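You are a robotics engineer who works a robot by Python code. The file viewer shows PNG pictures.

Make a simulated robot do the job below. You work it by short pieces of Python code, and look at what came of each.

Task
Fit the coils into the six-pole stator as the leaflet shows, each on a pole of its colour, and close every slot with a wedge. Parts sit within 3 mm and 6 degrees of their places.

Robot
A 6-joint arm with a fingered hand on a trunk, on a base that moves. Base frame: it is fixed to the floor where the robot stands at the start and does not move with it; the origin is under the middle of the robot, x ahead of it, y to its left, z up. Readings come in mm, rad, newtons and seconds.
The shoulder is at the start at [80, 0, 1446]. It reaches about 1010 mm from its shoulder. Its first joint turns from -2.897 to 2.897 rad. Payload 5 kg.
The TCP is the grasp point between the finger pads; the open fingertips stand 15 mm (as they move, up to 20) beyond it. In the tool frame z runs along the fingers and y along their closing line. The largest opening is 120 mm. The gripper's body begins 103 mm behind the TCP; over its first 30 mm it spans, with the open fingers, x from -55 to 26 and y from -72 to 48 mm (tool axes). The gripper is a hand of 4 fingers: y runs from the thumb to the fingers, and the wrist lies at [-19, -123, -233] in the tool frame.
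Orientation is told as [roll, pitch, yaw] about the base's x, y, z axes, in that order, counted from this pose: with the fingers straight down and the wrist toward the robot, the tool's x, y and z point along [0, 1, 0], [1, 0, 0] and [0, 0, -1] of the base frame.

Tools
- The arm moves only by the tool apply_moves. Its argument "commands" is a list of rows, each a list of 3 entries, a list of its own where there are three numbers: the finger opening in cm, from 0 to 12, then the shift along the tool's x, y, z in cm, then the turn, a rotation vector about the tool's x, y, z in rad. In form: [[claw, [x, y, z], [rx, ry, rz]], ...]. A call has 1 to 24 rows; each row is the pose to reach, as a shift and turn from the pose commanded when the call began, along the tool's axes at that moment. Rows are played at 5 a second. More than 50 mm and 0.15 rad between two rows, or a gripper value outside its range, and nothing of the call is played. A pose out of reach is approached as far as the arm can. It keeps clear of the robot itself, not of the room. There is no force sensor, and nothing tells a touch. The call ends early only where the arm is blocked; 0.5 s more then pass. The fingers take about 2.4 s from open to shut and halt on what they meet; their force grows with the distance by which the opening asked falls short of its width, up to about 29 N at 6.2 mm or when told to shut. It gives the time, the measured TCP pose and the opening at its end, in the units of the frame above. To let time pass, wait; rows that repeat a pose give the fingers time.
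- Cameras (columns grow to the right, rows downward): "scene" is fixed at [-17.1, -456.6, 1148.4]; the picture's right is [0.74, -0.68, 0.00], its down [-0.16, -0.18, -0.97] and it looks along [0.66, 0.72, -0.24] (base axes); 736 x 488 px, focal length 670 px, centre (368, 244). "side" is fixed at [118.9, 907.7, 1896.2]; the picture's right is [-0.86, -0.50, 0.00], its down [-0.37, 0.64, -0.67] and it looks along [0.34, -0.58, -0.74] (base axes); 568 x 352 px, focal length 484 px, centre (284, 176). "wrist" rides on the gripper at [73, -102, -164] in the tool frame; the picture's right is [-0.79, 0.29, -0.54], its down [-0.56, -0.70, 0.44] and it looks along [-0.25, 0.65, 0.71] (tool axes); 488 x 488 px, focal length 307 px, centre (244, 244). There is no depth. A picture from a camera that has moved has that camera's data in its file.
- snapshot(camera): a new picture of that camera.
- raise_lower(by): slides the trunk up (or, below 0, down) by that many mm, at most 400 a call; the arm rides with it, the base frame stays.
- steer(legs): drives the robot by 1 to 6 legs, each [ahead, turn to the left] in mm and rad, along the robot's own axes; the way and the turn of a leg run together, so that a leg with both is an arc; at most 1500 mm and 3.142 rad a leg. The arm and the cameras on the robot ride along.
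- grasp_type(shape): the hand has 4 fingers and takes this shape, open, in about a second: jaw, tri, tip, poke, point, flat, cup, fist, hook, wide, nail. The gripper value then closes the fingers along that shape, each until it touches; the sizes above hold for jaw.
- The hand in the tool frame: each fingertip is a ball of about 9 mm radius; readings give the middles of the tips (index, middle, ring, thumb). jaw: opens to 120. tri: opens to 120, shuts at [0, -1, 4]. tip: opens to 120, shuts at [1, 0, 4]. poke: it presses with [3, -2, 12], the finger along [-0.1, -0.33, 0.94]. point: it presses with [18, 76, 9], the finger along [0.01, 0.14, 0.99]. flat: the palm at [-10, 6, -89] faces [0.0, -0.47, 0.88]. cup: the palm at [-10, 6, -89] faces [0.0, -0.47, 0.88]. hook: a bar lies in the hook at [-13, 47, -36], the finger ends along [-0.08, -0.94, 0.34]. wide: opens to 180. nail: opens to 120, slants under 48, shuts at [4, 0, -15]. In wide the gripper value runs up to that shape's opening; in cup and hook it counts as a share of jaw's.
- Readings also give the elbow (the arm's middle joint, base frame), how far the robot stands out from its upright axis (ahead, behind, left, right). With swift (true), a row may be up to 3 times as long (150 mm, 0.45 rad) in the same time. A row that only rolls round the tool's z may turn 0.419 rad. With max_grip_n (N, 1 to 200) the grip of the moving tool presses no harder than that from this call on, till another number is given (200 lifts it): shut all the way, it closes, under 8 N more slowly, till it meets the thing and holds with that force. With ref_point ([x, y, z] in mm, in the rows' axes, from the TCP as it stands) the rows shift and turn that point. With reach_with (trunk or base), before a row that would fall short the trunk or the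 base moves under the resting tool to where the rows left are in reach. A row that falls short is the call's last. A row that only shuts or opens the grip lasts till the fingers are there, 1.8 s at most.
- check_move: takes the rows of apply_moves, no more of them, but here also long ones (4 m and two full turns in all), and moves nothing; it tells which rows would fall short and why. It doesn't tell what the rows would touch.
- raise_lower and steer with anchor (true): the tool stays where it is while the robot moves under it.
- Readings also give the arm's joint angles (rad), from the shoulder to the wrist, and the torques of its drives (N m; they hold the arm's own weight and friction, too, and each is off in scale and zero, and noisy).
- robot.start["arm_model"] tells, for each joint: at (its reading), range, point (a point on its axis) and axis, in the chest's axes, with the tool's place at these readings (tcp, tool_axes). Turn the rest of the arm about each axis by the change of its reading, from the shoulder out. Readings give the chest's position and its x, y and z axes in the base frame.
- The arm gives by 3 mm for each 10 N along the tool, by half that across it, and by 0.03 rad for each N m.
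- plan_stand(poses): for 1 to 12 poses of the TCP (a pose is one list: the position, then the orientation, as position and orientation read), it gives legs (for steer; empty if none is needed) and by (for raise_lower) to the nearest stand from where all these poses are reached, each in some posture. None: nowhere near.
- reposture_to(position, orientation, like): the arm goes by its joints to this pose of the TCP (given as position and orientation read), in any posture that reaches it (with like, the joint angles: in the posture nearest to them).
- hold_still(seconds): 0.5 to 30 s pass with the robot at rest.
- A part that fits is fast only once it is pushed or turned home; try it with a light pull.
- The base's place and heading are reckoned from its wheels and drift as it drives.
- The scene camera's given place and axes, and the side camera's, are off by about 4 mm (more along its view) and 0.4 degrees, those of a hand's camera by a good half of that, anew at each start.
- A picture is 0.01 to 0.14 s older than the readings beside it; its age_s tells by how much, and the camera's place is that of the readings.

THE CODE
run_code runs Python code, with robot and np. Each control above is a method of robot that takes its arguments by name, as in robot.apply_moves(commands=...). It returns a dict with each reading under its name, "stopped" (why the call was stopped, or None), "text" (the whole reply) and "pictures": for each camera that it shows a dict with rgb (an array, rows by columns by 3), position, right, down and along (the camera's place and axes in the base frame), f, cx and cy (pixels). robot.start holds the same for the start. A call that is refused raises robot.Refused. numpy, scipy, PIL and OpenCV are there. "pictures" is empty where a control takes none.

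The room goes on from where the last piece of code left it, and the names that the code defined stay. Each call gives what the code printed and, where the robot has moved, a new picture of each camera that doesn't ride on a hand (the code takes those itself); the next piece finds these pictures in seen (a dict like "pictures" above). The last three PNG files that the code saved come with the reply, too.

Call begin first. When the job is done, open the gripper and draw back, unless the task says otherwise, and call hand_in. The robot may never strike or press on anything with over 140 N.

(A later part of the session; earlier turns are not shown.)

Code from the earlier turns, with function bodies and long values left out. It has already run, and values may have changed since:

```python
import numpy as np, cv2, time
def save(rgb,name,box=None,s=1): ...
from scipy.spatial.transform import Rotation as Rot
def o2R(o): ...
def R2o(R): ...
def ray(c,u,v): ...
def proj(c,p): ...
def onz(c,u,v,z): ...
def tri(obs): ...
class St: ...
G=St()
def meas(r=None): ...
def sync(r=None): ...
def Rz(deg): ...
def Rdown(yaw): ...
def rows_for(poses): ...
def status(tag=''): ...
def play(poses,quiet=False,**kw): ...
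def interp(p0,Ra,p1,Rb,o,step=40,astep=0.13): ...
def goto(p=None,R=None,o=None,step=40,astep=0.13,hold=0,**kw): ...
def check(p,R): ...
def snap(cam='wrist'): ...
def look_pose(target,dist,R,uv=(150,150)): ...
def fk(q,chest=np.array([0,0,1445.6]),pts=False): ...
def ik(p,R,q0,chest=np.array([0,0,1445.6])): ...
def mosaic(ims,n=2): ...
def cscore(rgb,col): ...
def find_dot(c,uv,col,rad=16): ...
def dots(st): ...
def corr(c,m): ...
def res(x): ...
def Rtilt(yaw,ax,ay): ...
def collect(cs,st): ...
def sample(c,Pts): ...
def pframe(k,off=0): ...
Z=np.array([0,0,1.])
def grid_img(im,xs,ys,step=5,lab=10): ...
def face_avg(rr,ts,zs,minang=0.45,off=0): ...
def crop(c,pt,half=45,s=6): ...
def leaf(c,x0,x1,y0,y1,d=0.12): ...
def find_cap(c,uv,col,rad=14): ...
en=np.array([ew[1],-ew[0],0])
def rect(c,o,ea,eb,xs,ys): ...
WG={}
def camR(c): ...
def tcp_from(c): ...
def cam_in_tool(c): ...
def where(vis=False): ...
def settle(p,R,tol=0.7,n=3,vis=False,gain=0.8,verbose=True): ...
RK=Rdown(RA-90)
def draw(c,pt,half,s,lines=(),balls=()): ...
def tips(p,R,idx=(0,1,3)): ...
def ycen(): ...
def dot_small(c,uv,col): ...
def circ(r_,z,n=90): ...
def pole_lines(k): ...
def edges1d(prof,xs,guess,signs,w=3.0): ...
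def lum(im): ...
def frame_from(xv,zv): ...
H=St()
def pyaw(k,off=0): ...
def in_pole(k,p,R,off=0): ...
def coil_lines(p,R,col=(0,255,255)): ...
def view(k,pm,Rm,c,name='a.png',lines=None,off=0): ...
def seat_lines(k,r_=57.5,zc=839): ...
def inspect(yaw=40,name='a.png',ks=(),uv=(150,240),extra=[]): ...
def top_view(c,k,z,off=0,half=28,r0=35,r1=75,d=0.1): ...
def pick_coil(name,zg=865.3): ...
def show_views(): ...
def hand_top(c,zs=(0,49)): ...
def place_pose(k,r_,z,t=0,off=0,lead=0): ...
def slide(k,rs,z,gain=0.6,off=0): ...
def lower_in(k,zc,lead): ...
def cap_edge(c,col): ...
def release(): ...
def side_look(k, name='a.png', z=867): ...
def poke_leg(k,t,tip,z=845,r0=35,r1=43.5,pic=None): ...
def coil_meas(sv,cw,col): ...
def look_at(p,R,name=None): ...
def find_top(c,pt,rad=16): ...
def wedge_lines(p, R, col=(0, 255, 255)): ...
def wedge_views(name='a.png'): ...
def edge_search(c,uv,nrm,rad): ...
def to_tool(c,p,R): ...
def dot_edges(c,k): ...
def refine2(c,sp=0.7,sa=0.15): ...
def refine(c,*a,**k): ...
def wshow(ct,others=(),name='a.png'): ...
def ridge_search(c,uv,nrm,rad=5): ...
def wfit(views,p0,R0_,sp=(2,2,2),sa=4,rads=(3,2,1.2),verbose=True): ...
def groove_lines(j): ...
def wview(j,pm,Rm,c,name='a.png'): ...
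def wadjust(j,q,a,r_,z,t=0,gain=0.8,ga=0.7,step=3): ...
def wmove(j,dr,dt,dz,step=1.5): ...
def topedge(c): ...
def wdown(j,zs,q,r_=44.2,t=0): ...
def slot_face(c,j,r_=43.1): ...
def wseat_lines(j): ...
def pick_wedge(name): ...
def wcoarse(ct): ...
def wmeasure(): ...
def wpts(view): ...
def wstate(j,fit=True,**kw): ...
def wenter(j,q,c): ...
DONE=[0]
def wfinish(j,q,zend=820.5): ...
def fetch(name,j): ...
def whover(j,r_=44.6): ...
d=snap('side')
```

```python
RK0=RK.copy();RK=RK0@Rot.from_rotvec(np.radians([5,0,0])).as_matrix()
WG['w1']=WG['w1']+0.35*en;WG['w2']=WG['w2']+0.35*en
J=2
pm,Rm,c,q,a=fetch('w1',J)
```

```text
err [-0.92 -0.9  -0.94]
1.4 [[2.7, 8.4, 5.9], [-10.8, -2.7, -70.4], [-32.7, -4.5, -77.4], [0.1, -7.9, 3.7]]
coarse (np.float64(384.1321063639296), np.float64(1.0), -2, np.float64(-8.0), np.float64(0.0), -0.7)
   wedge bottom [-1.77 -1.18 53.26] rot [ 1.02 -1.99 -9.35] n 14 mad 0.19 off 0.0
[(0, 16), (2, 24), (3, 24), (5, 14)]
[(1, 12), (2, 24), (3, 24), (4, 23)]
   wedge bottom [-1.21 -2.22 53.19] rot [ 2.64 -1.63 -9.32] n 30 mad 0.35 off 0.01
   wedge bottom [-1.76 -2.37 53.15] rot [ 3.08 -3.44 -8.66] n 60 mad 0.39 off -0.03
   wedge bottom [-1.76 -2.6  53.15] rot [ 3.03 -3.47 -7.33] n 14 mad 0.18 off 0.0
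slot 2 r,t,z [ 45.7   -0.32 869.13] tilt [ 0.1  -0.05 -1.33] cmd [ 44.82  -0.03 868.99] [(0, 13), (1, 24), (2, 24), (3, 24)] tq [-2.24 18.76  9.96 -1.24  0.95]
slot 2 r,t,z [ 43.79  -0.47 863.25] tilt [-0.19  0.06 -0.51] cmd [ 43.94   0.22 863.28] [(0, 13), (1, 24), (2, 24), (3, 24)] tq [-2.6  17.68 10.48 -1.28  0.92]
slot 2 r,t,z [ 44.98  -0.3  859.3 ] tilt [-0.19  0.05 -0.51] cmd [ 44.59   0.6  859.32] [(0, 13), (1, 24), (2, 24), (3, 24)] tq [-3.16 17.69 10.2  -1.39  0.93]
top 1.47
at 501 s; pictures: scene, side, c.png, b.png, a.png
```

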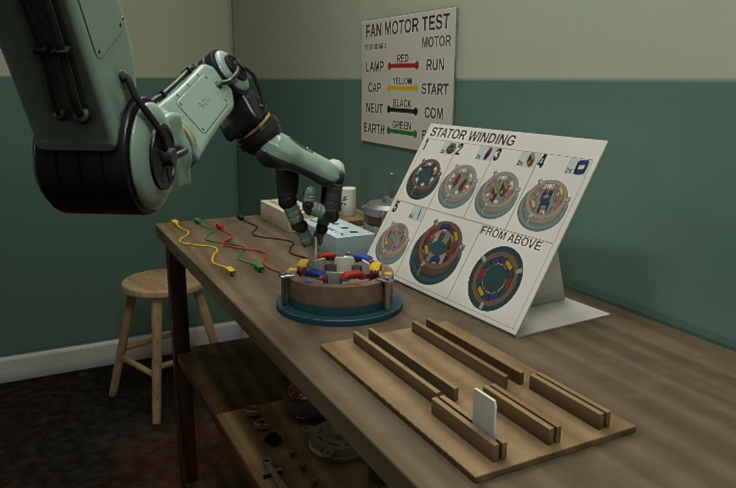

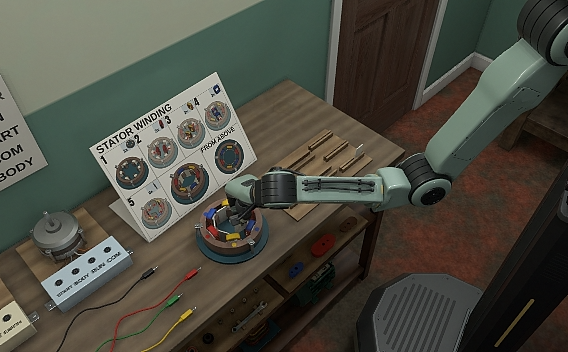

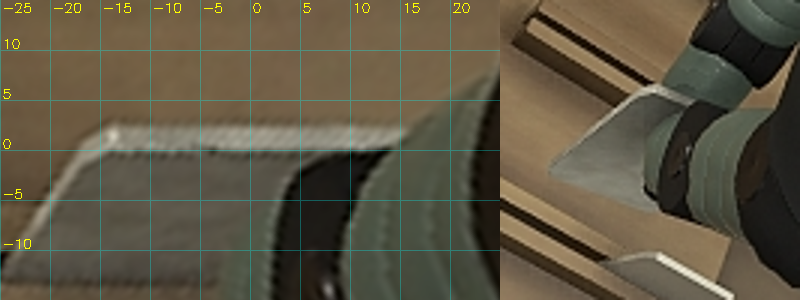

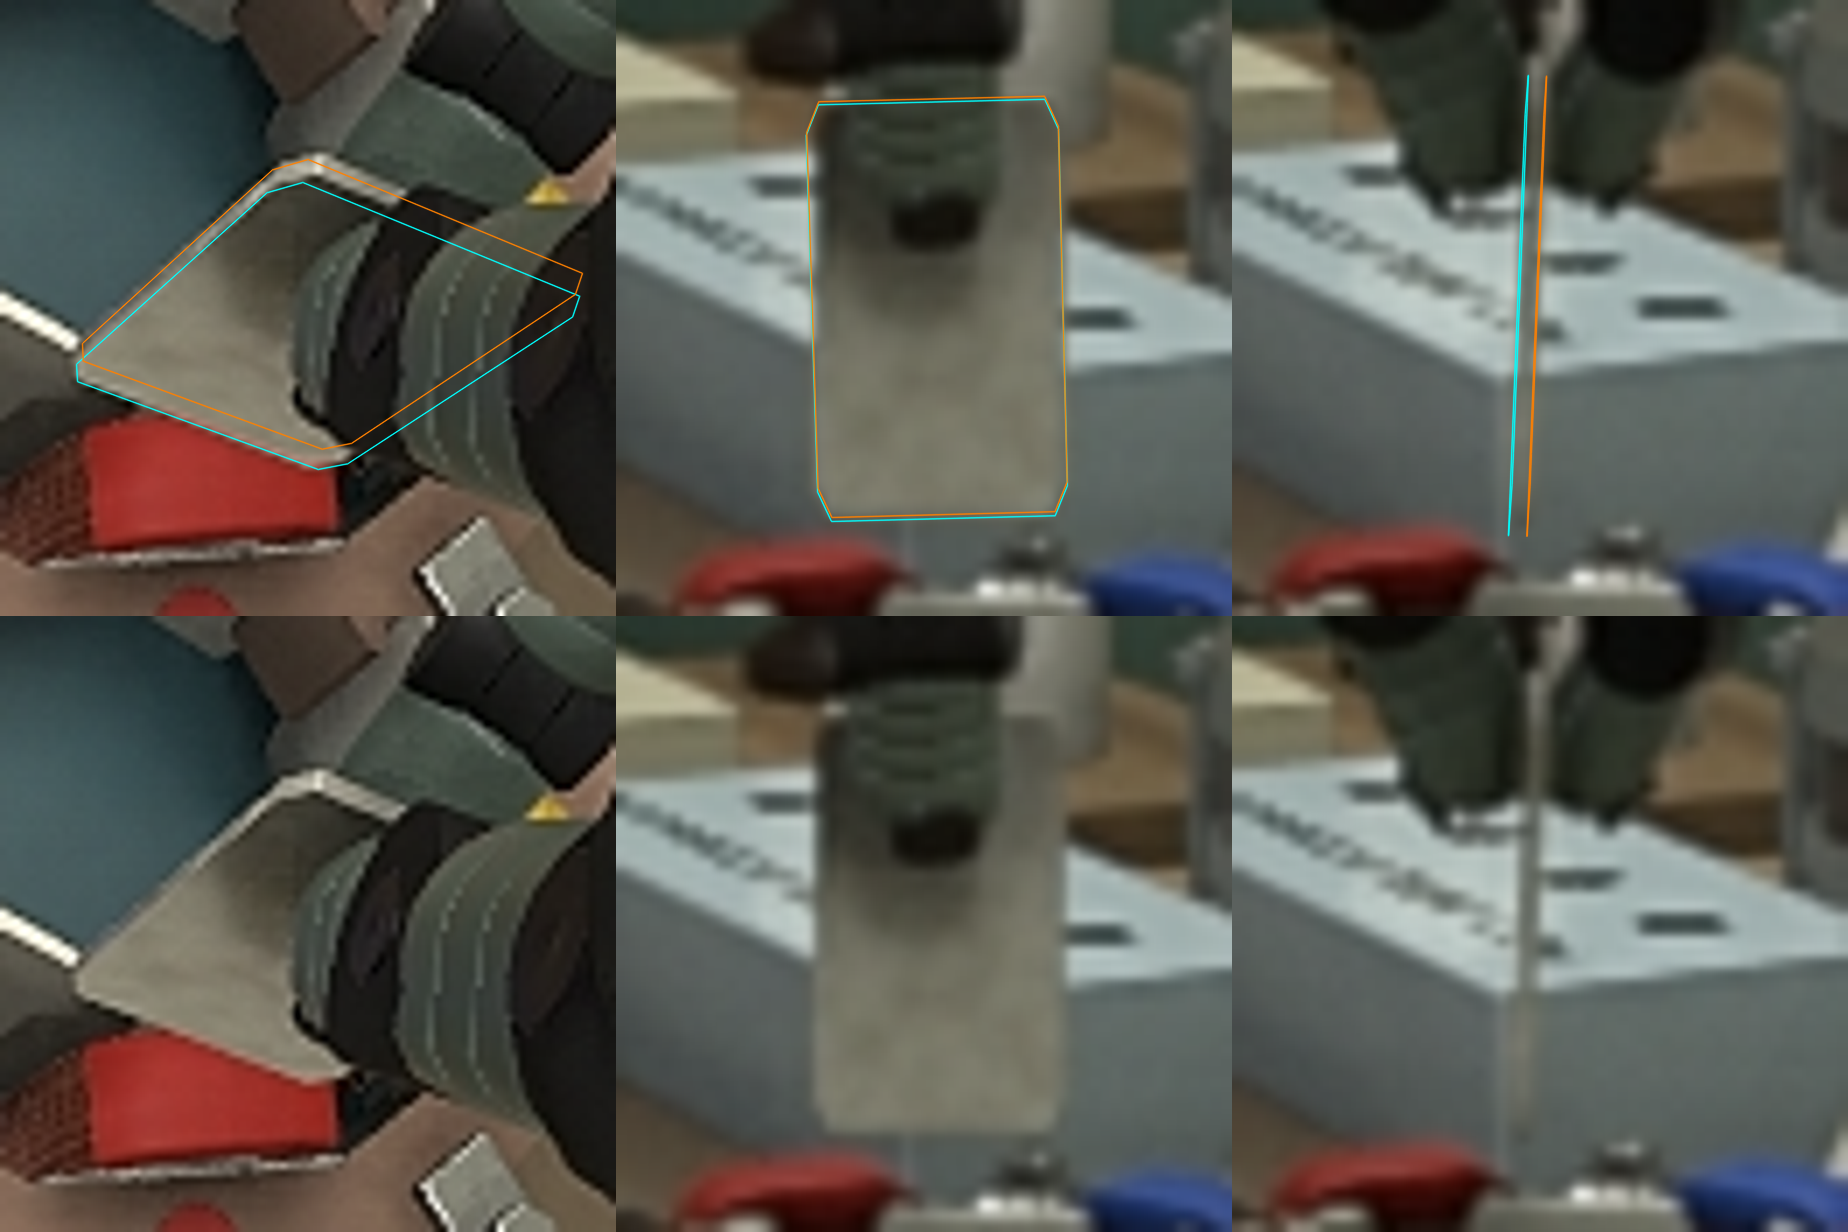

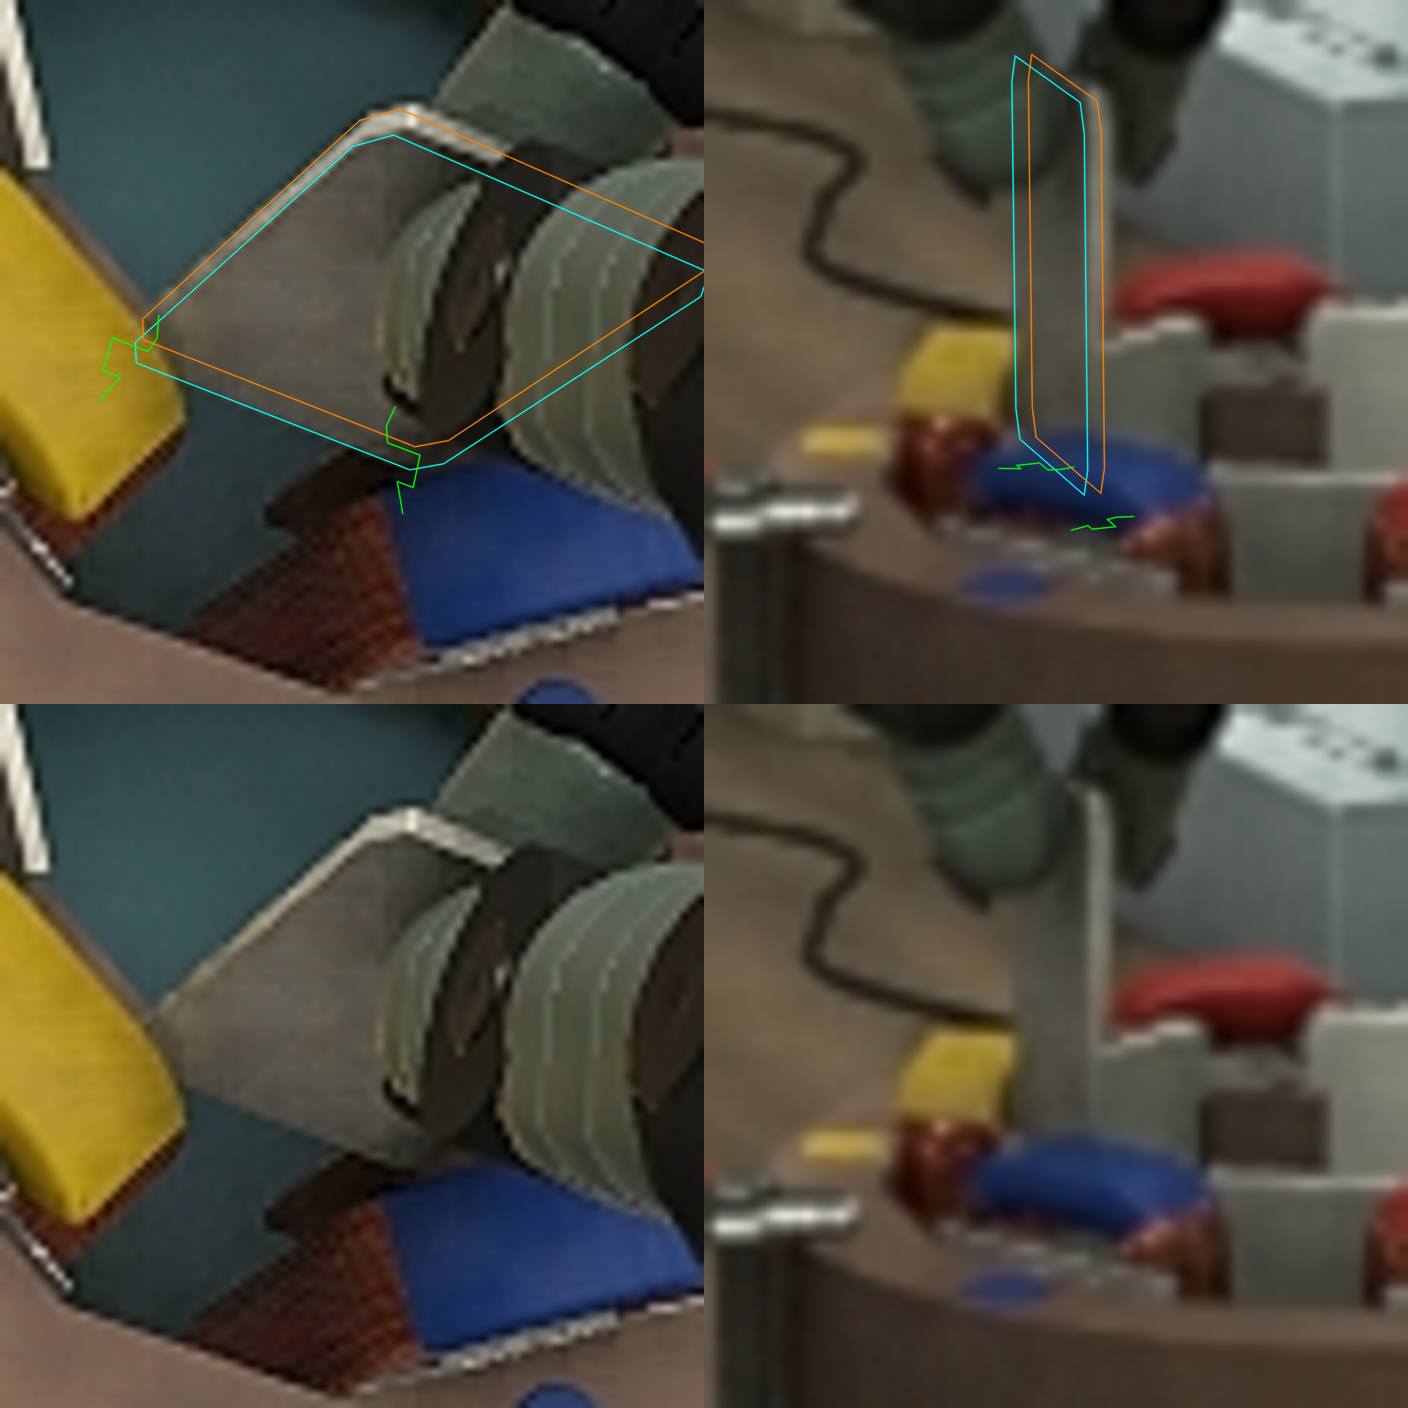

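```python
goto(G.p+Z*14,step=5,quiet=True)
H.p=np.array([-1.3,-2.5,53.17]);H.R=Rot.from_rotvec(np.radians([3.0,-1.8,-8.3])).as_matrix()
pm,Rm,c,q,a=whover(J)
```

```text
wedge bottom [-1.3  -2.65 53.17] rot [ 3.   -1.8  -8.19] n 14 mad 0.08 off 0.0
slot 2 r,t,z [ 45.35  -1.55 868.94] tilt [-0.25  0.15 -0.09] cmd [ 44.74  -0.02 868.99] [(0, 13), (1, 24), (2, 24), (3, 24)] tq [-2.53 18.26 10.16 -1.37  0.91]
slot 2 r,t,z [ 44.28   0.41 863.64] tilt [ 0.25 -0.08 -0.1 ] cmd [ 44.14   1.22 863.44] [(0, 13), (1, 24), (2, 24), (3, 24)] tq [-2.53 18.81 10.37 -1.41  0.72]
slot 2 r,t,z [ 45.31   0.24 859.64] tilt [ 0.26 -0.05 -0.08] cmd [ 44.4    0.89 859.16] [(0, 12), (1, 24), (2, 24), (3, 24)] tq [-2.82 18.14 10.03 -1.38  0.87]
slot 2 r,t,z [ 44.14  -0.14 859.46] tilt [-0.15  0.17 -0.08] cmd [ 43.9    0.72 858.81] [(0, 12), (1, 24), (2, 24), (3, 24)] tq [-2.94 19.    9.77 -1.41  0.88]
top 1.67
at 506 s; pictures: scene, side, a.png
```

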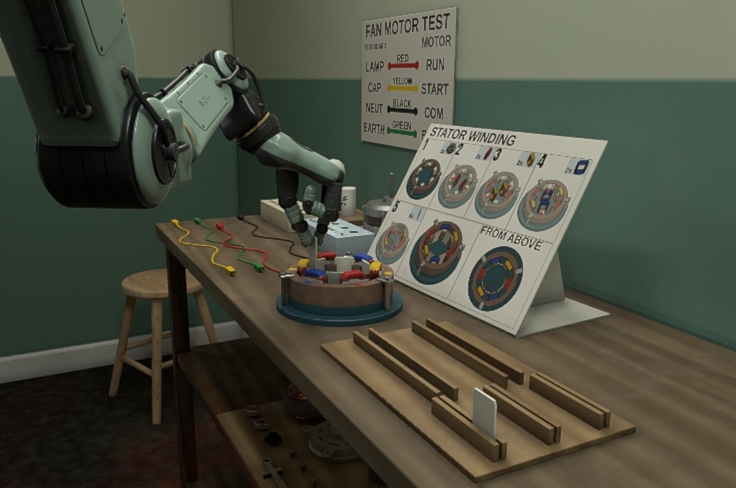

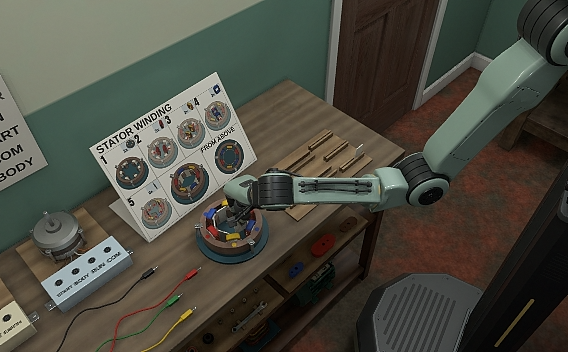

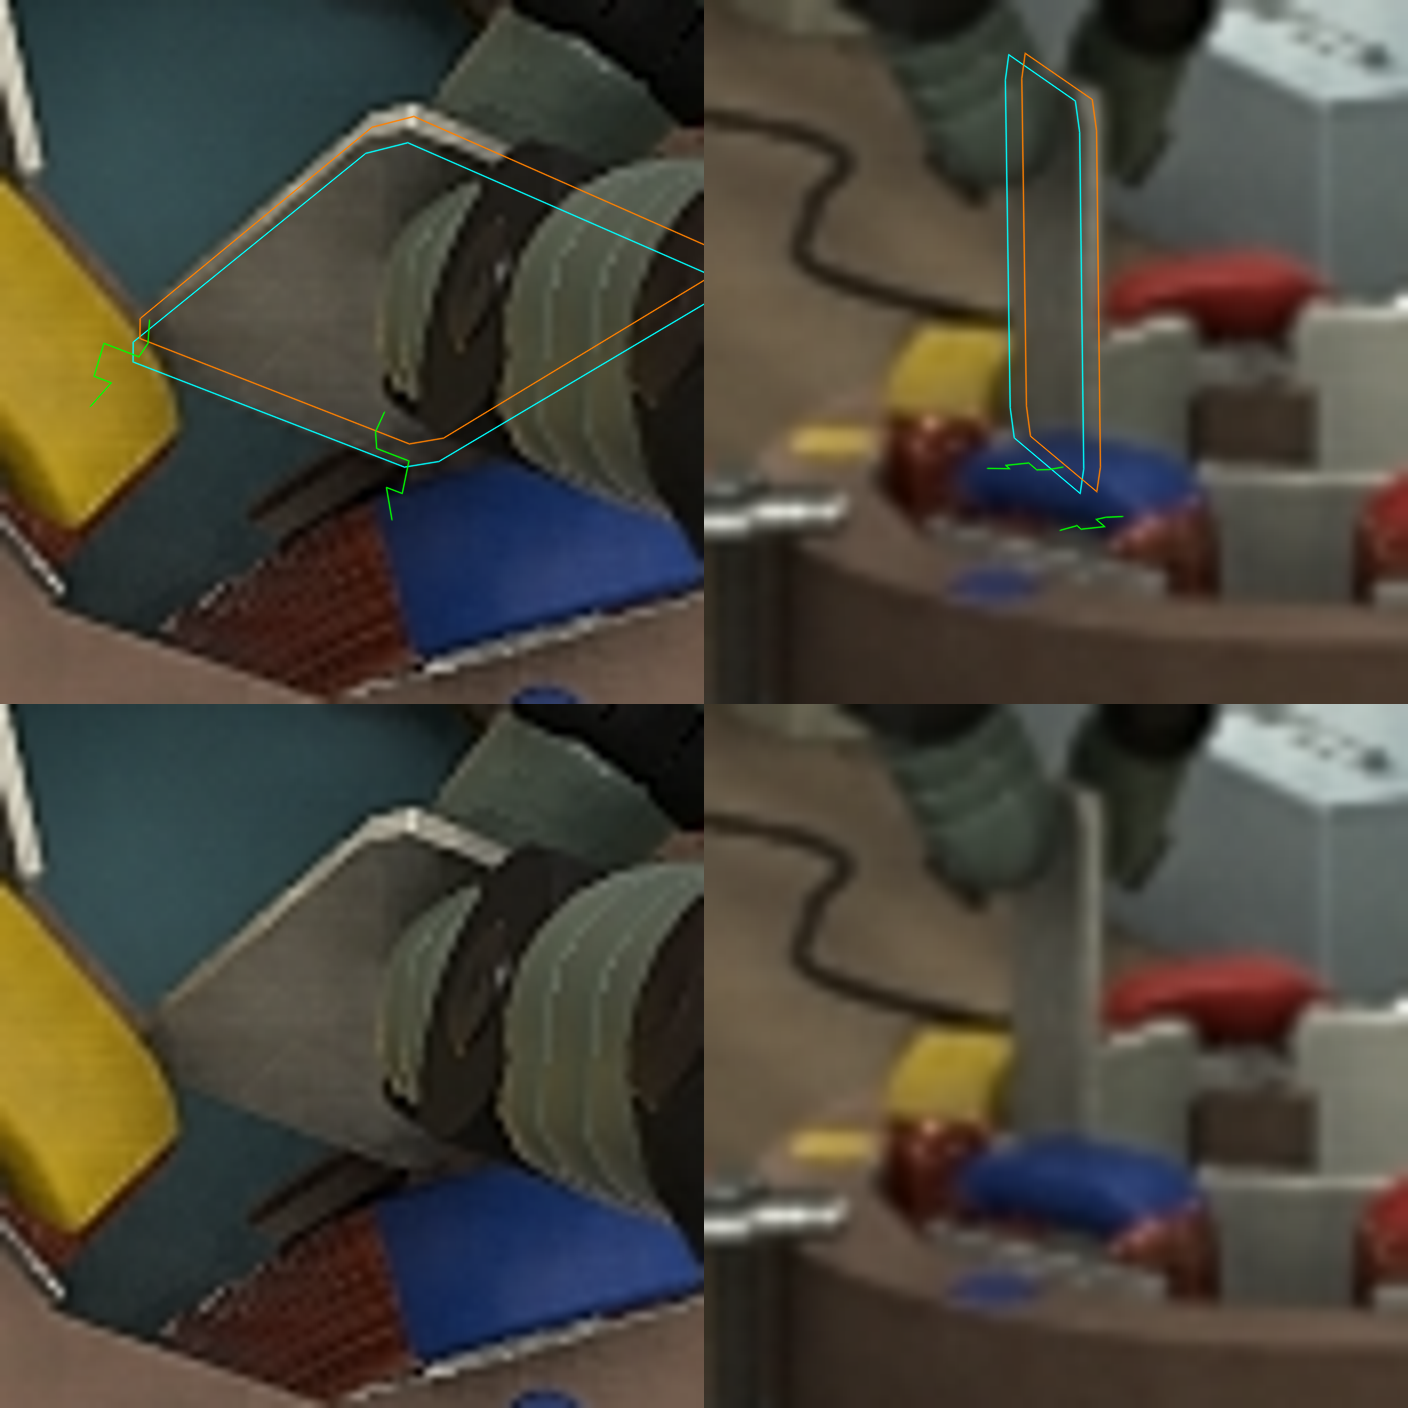

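```python
print(J, G)
ok,q=wenter(J,q,c)
print(ok,q)
```

```text
2 <St object at 0x7fde010f5400>
slot 2 r,t,z [ 44.53   0.15 856.1 ] tilt [-0.18  0.14 -0.08] cmd [ 44.18   0.79 855.55] [(0, 12), (1, 24), (2, 24), (3, 24)] tq [-2.62 18.11 10.29 -1.37  0.89]
   top 0.01
slot 2 r,t,z [ 44.42   0.   854.07] tilt [-0.22  0.13 -0.08] cmd [ 44.1    0.72 853.25] [(0, 12), (1, 24), (2, 24), (3, 24)] tq [-2.8  18.36 10.19 -1.36  0.87]
   top 0.02
slot 2 r,t,z [ 43.53   0.16 850.31] tilt [-0.25  0.06 -0.08] cmd [ 43.91   0.71 850.48] [(0, 13), (1, 24), (2, 24), (3, 24)] tq [-2.58 18.64 10.19 -1.32  0.85]
   top 0.02
slot 2 r,t,z [ 43.92  -0.49 848.43] tilt [-0.19  0.22 -0.07] cmd [ 44.31   0.63 848.16] [(0, 12), (1, 24), (2, 24), (3, 24)] tq [-2.46 18.21 10.33 -1.29  0.89]
   top -0.13
True [ 43.92  -0.49 848.43]
at 509 s; pictures: scene, side, a.png
```

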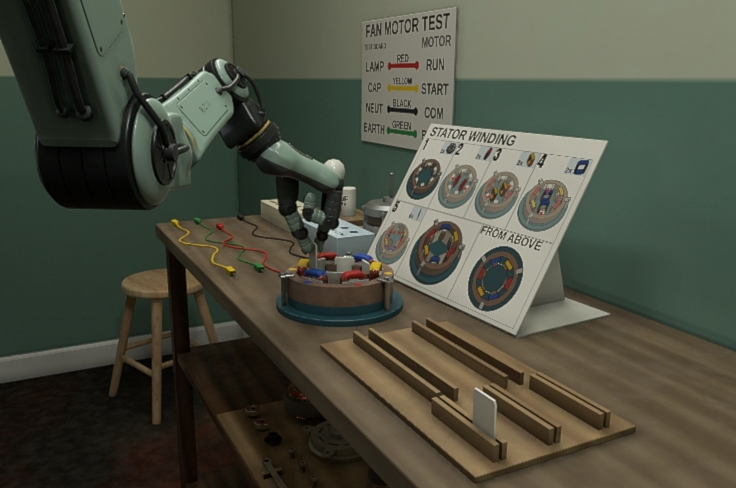

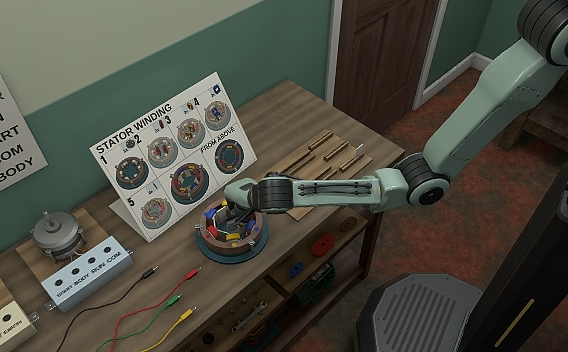

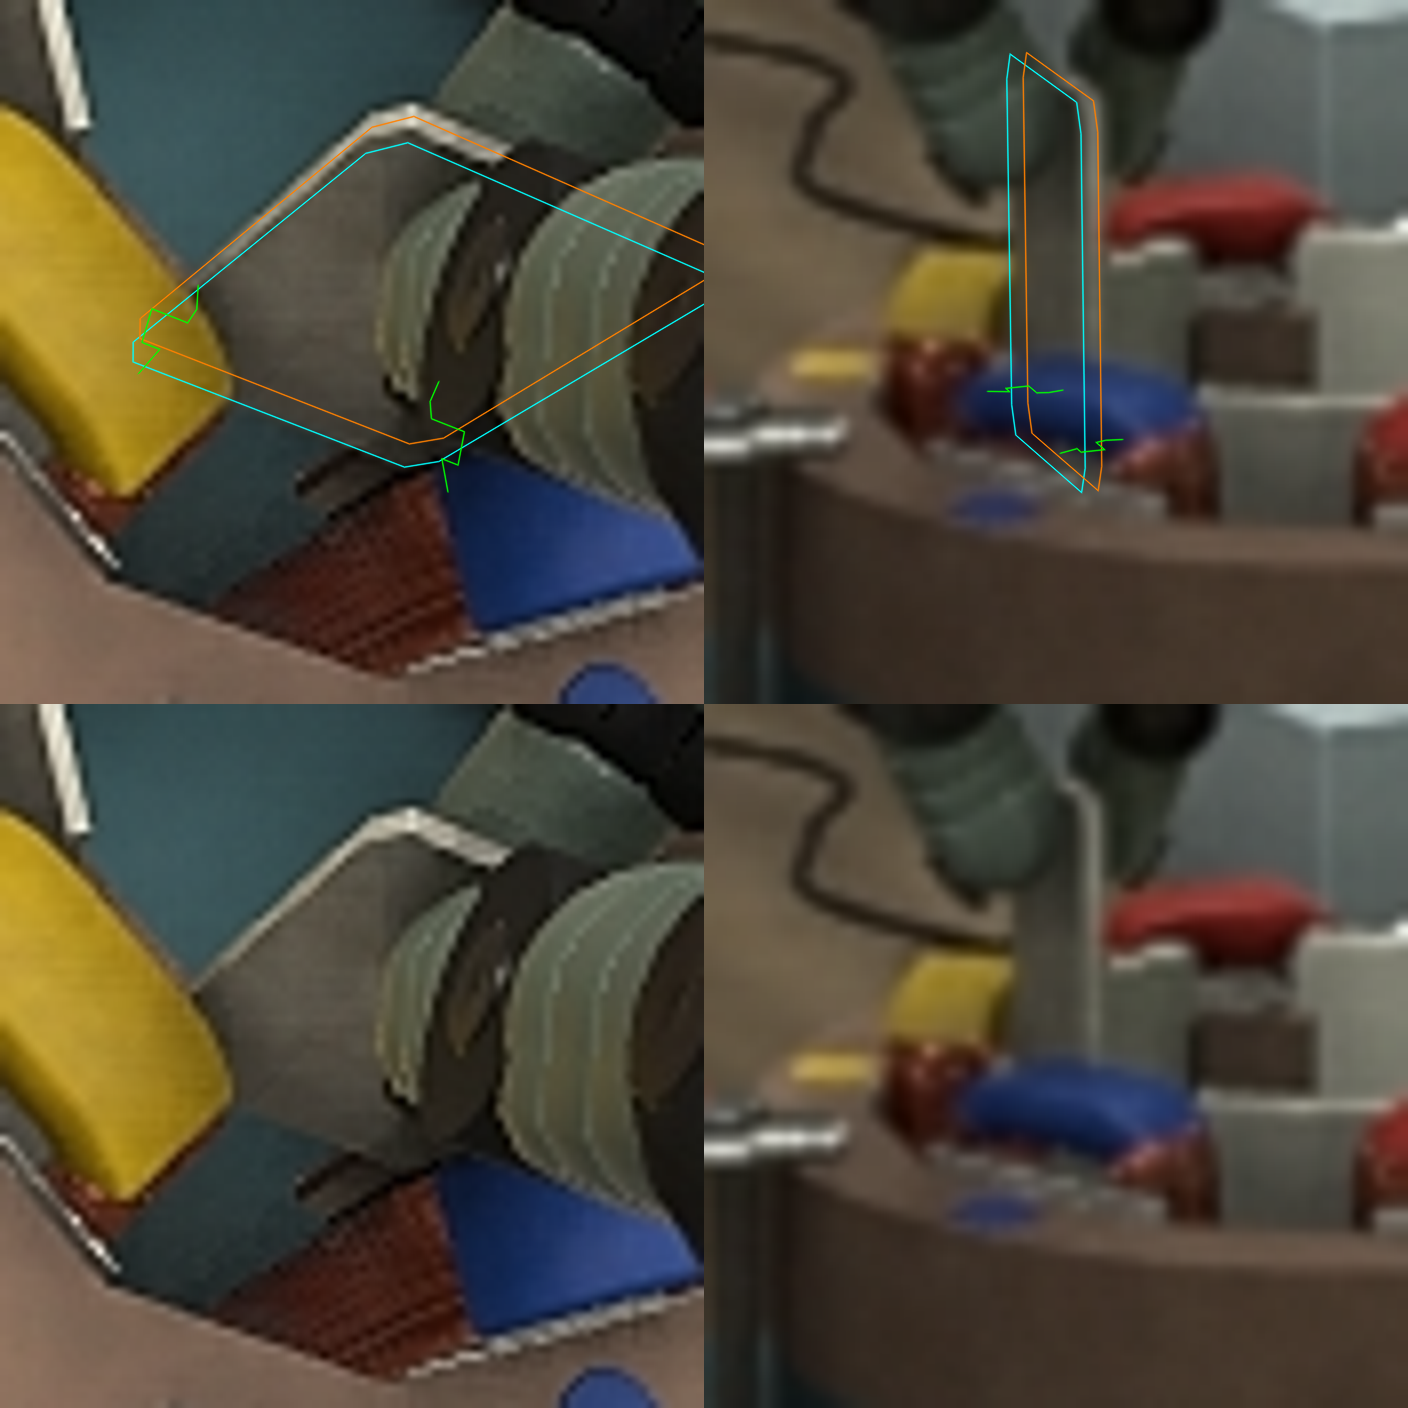

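```python
im=wfinish(J,q,822)
save(im,'a.png');print(DONE)
```

```text
slot 2 r,t,z [ 44.16  -0.12 839.4 ] tilt [-0.13  0.2  -0.08] cmd [ 44.42   0.83 838.73] [(0, 11), (1, 24), (2, 24), (3, 24)] tq [-2.72 17.74 10.43 -1.35  0.81]
   top edge 1.59 [2.7, 8.4, 5.9] [0.1, -7.9, 3.7]
slot 2 r,t,z [ 44.44   0.2  828.32] tilt [-0.22  0.09 -0.09] cmd [ 44.43   0.88 828.33] [(0, 11), (1, 24), (2, 24), (3, 20)] tq [-2.92 17.68 10.68 -1.39  0.75]
   top edge 1.57 [2.7, 8.4, 5.9] [0.1, -7.9, 3.7]
slot 2 r,t,z [ 44.51   0.1  822.28] tilt [-0.17  0.09 -0.08] cmd [ 44.34   0.8  822.01] [(0, 12), (1, 24), (2, 24), (3, 17)] tq [-2.78 17.76 10.44 -1.37  0.77]
   top edge 1.54 [2.7, 8.4, 5.9] [0.1, -7.9, 3.7]
[0, 1, 5, 3, 2]
at 515 s; pictures: scene, side, a.png
```

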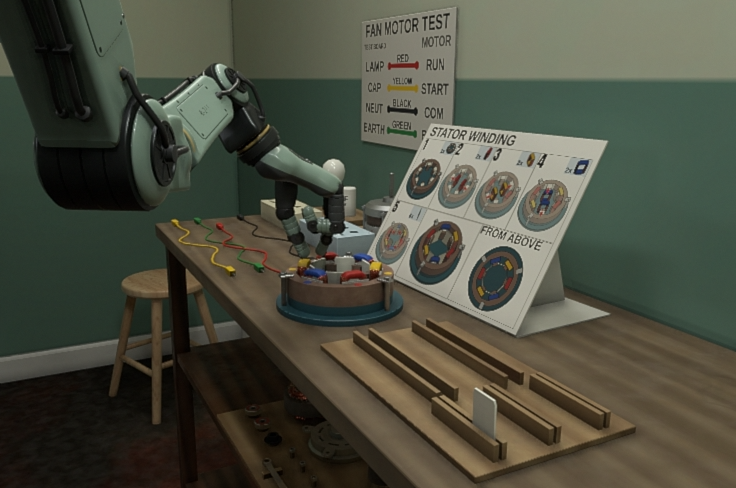

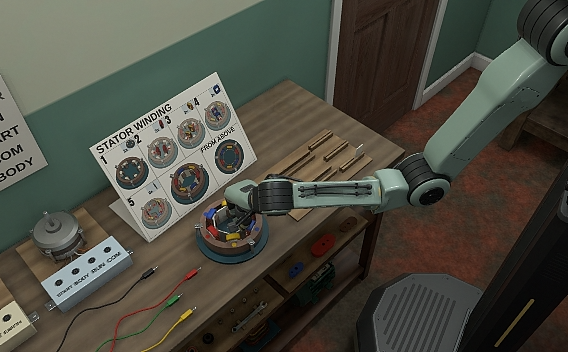

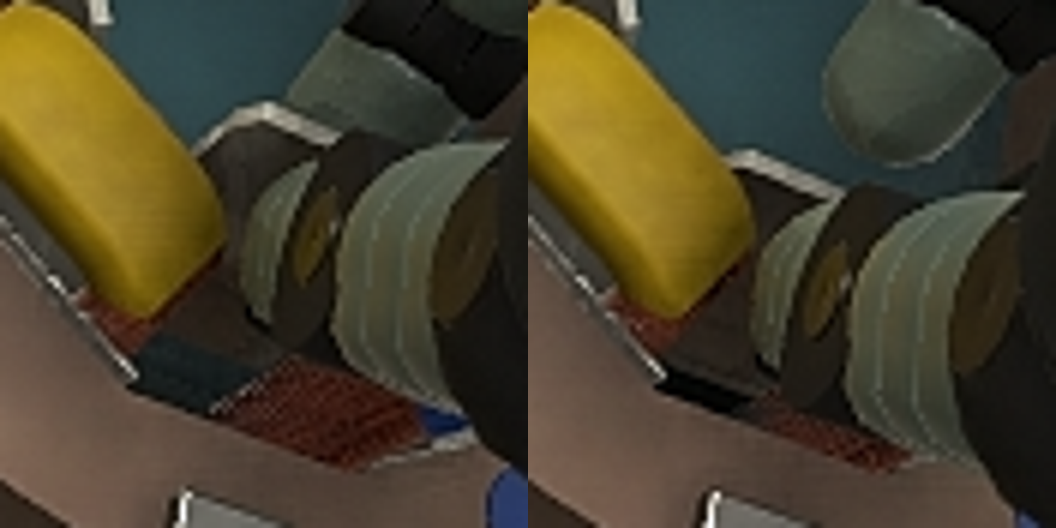

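```python
goto(G.p+Z*35,quiet=True)
goto([540,100,940],RK,quiet=True)
J=4
pm,Rm,c,q,a=fetch('w2',J)
print(H.p)
```

```text
err [-1.61 -0.89 -1.1 ]
0.2 [[2.3, 6.3, 4.2], [-11.5, -3.2, -68.6], [-33.1, -5.0, -78.5], [-0.5, -8.5, 3.2]]
coarse (np.float64(412.8024899739262), np.float64(5.0), 0, np.float64(-8.0), np.float64(1.0), 0.7)
   wedge bottom [ 0.7  -3.7  53.11] rot [ 5.    0.04 -9.02] n 14 mad 0.07 off 0.0
[(0, 15), (2, 24), (3, 24), (5, 12)]
[(1, 12), (2, 24), (3, 24), (4, 21)]
   wedge bottom [ 2.16 -4.27 51.74] rot [ 3.78 -0.77 -9.07] n 30 mad 0.17 off 0.01
   wedge bottom [ 2.32 -4.79 51.83] rot [ 4.51 -1.56 -8.85] n 60 mad 0.35 off -0.15
   wedge bottom [ 2.32 -4.62 51.83] rot [ 4.48 -1.64 -6.87] n 14 mad 0.15 off 0.0
slot 4 r,t,z [ 43.72  -0.15 869.46] tilt [ 0.01  0.16 -2.07] cmd [ 44.43   0.03 869.01] [(1, 7), (2, 12), (3, 24), (4, 24), (5, 24)] tq [-2.82 22.46 10.08  1.34  0.44]
slot 4 r,t,z [ 43.63   0.36 863.49] tilt [-0.16  0.08 -0.64] cmd [ 45.14   0.15 863.05] [(2, 12), (3, 24), (4, 24), (5, 24)] tq [-2.65 23.08 10.15  1.38  0.35]
slot 4 r,t,z [ 45.23  -0.18 859.7 ] tilt [ 0.26  0.04 -0.35] cmd [ 45.91  -0.15 858.89] [(2, 9), (3, 24), (4, 24), (5, 24)] tq [-2.9  22.76  9.39  1.35  0.34]
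slot 4 r,t,z [ 45.06   0.23 859.41] tilt [ 0.22  0.05 -0.36] cmd [ 45.47  -0.02 858.54] [(2, 12), (3, 24), (4, 24), (5, 24)] tq [-2.82 23.23  9.72  1.32  0.33]
top 0.96
[ 2.32 -4.62 51.83]
at 538 s; pictures: scene, side, c.png, b.png, a.png
```

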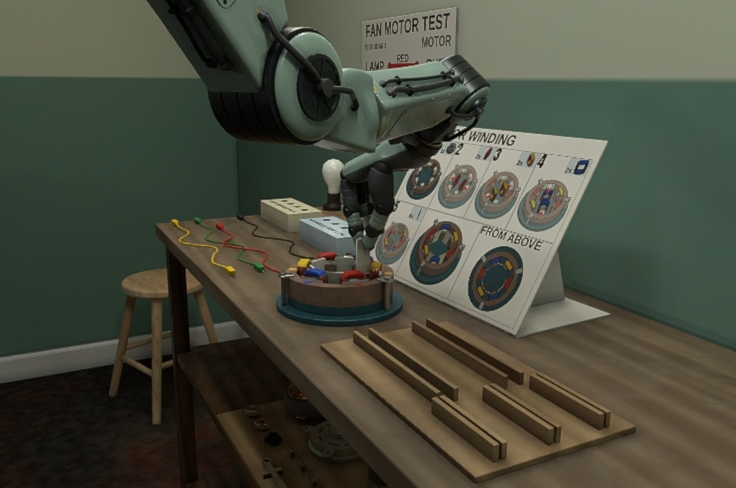

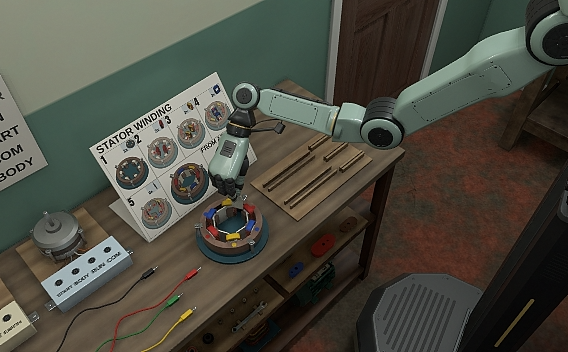

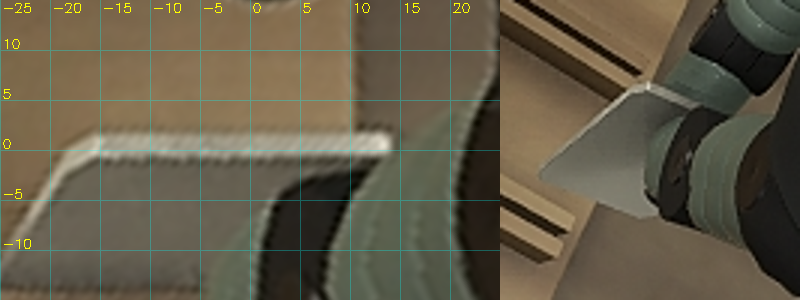

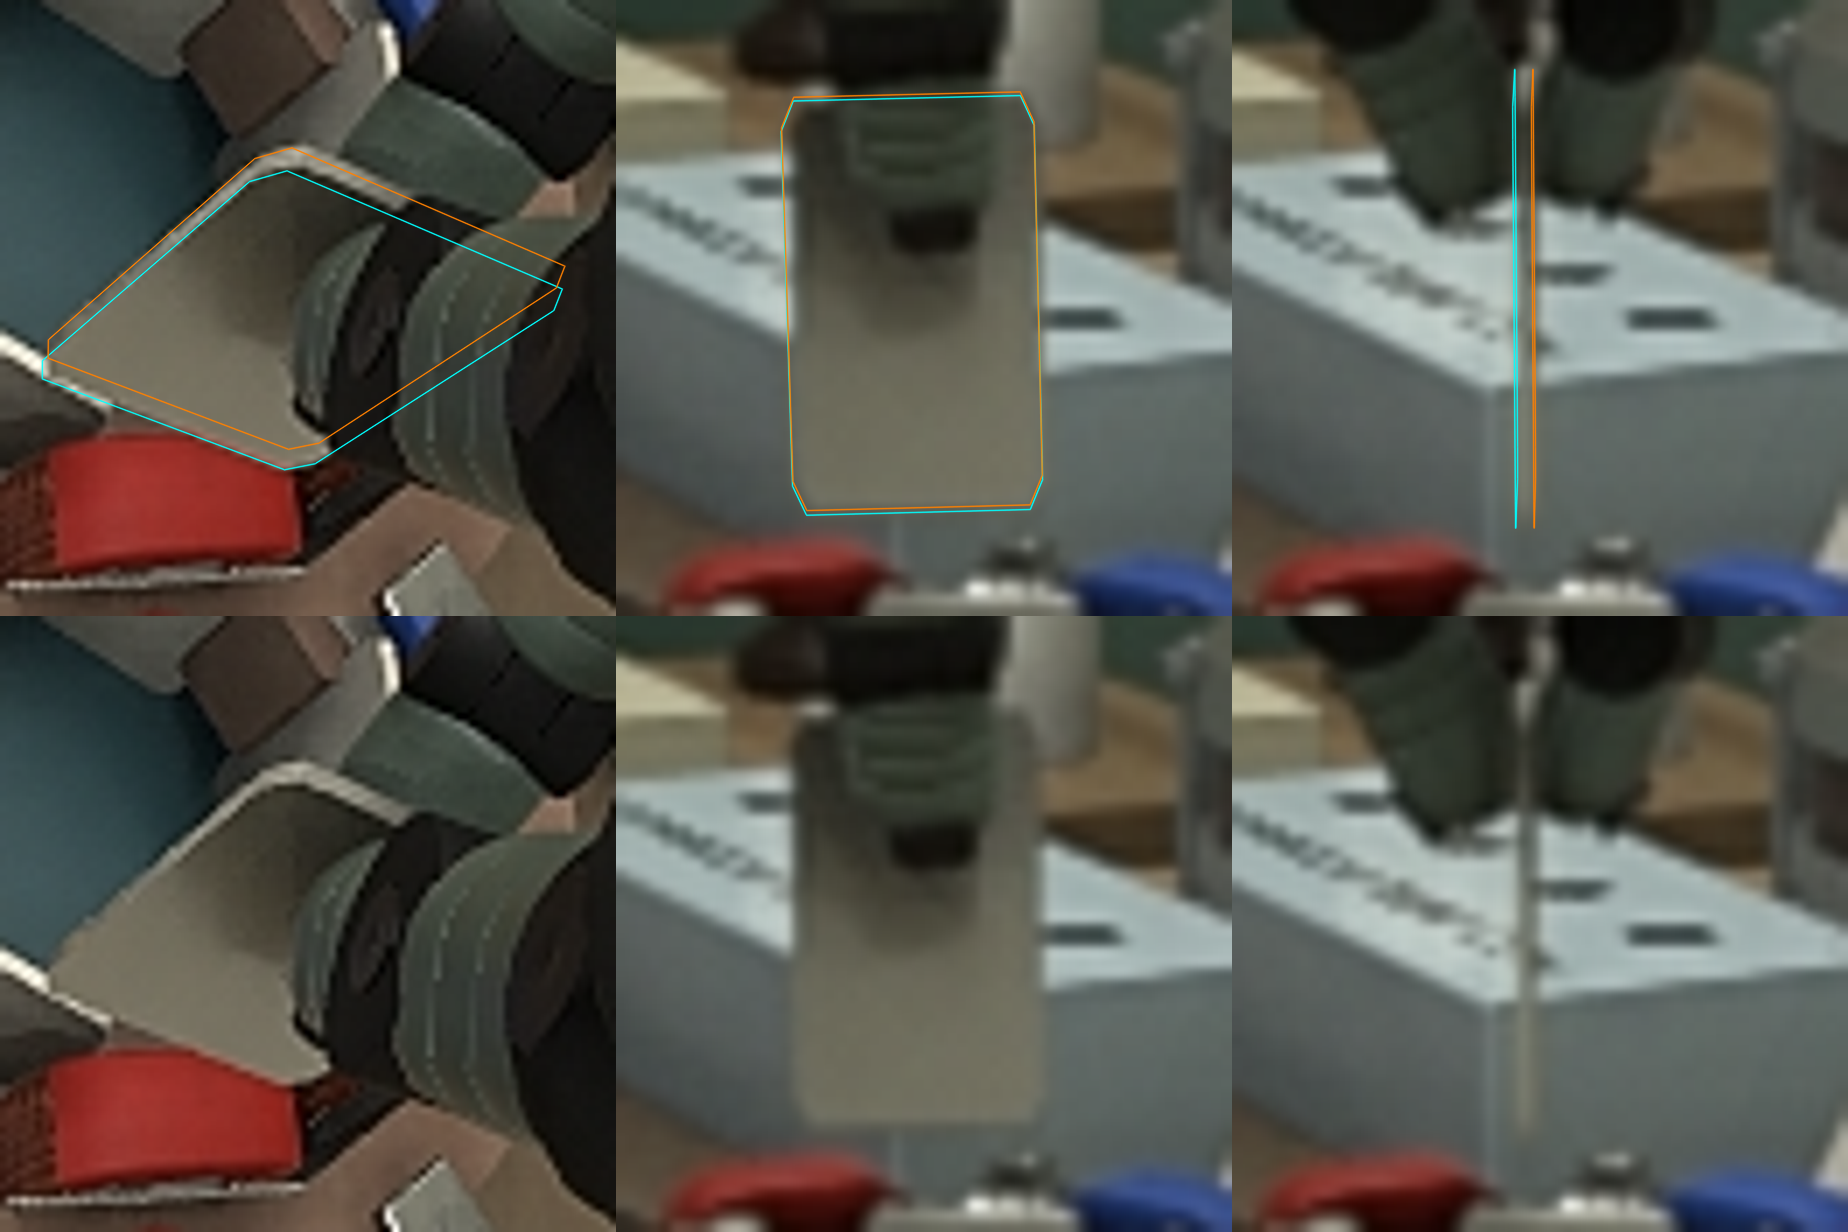

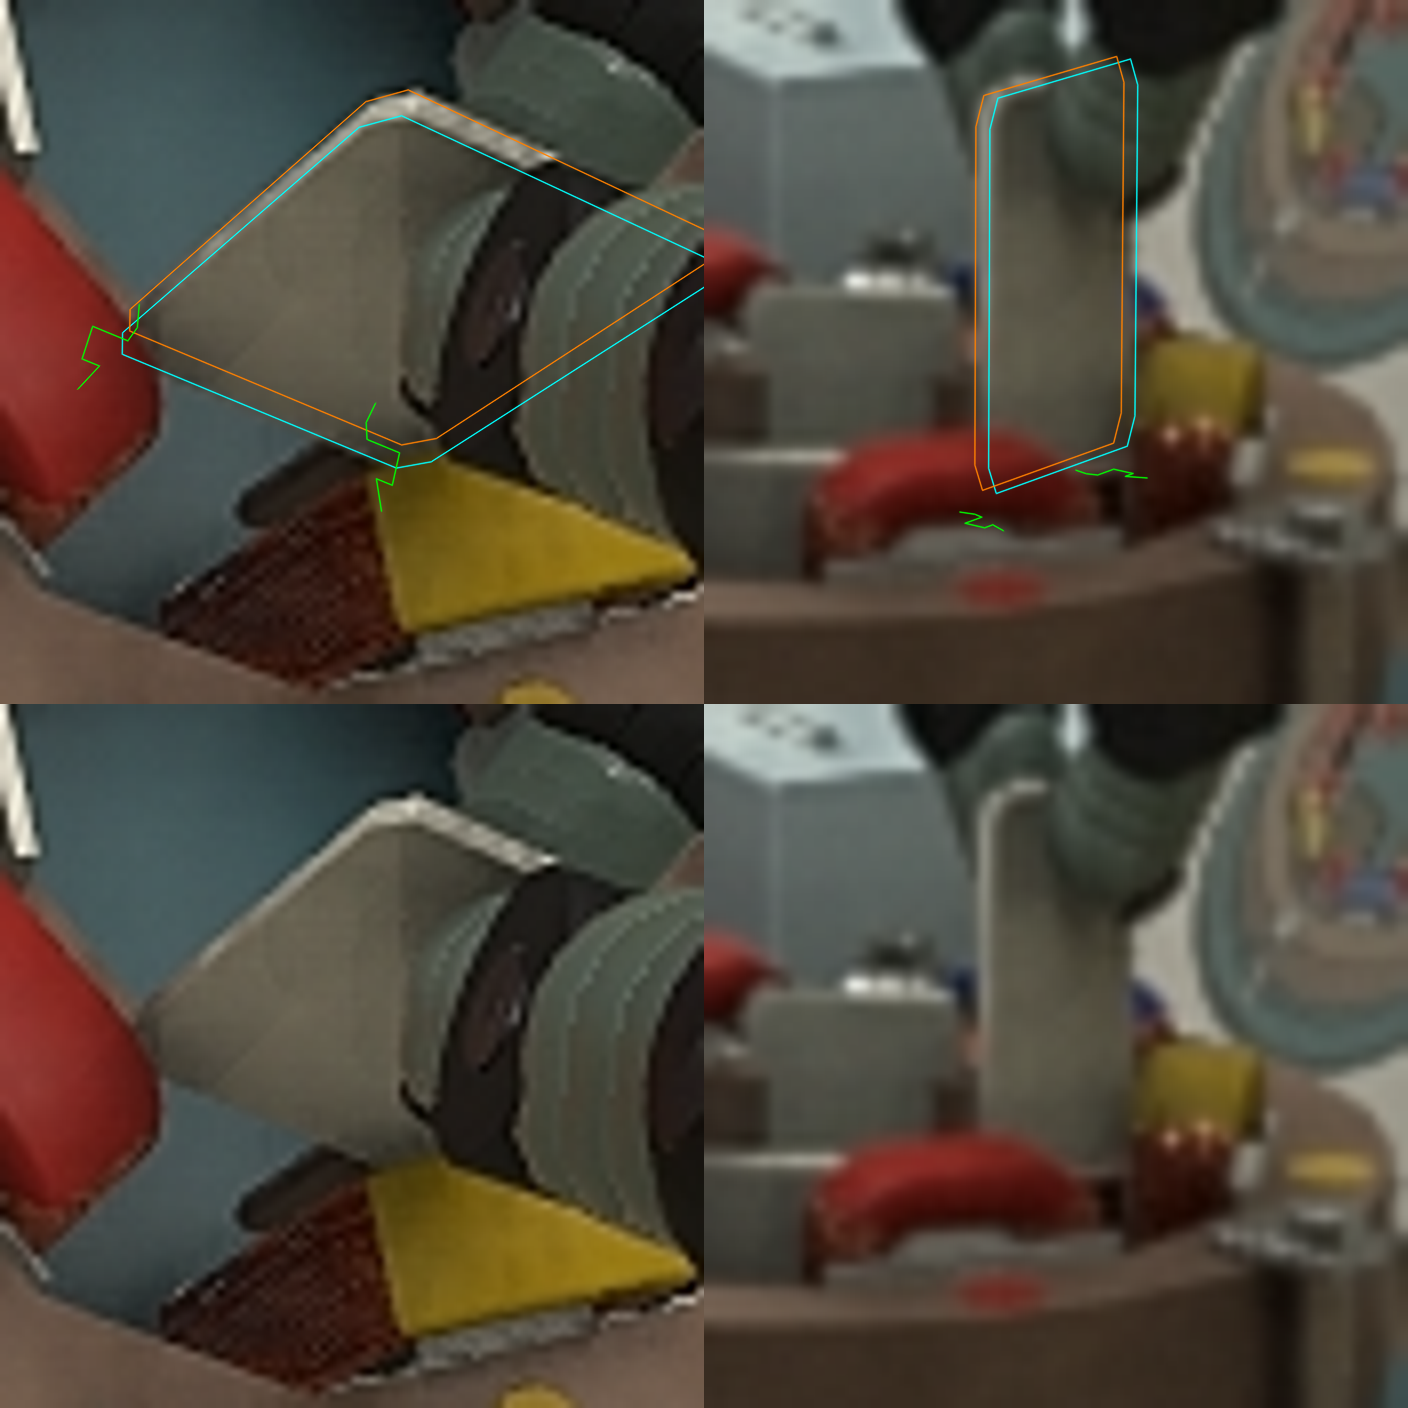

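```python
save(crop(c,pm+Rm@(H.p*0.6),40,16),'a.png')
```

```text
at 538 s; pictures: a.png
```

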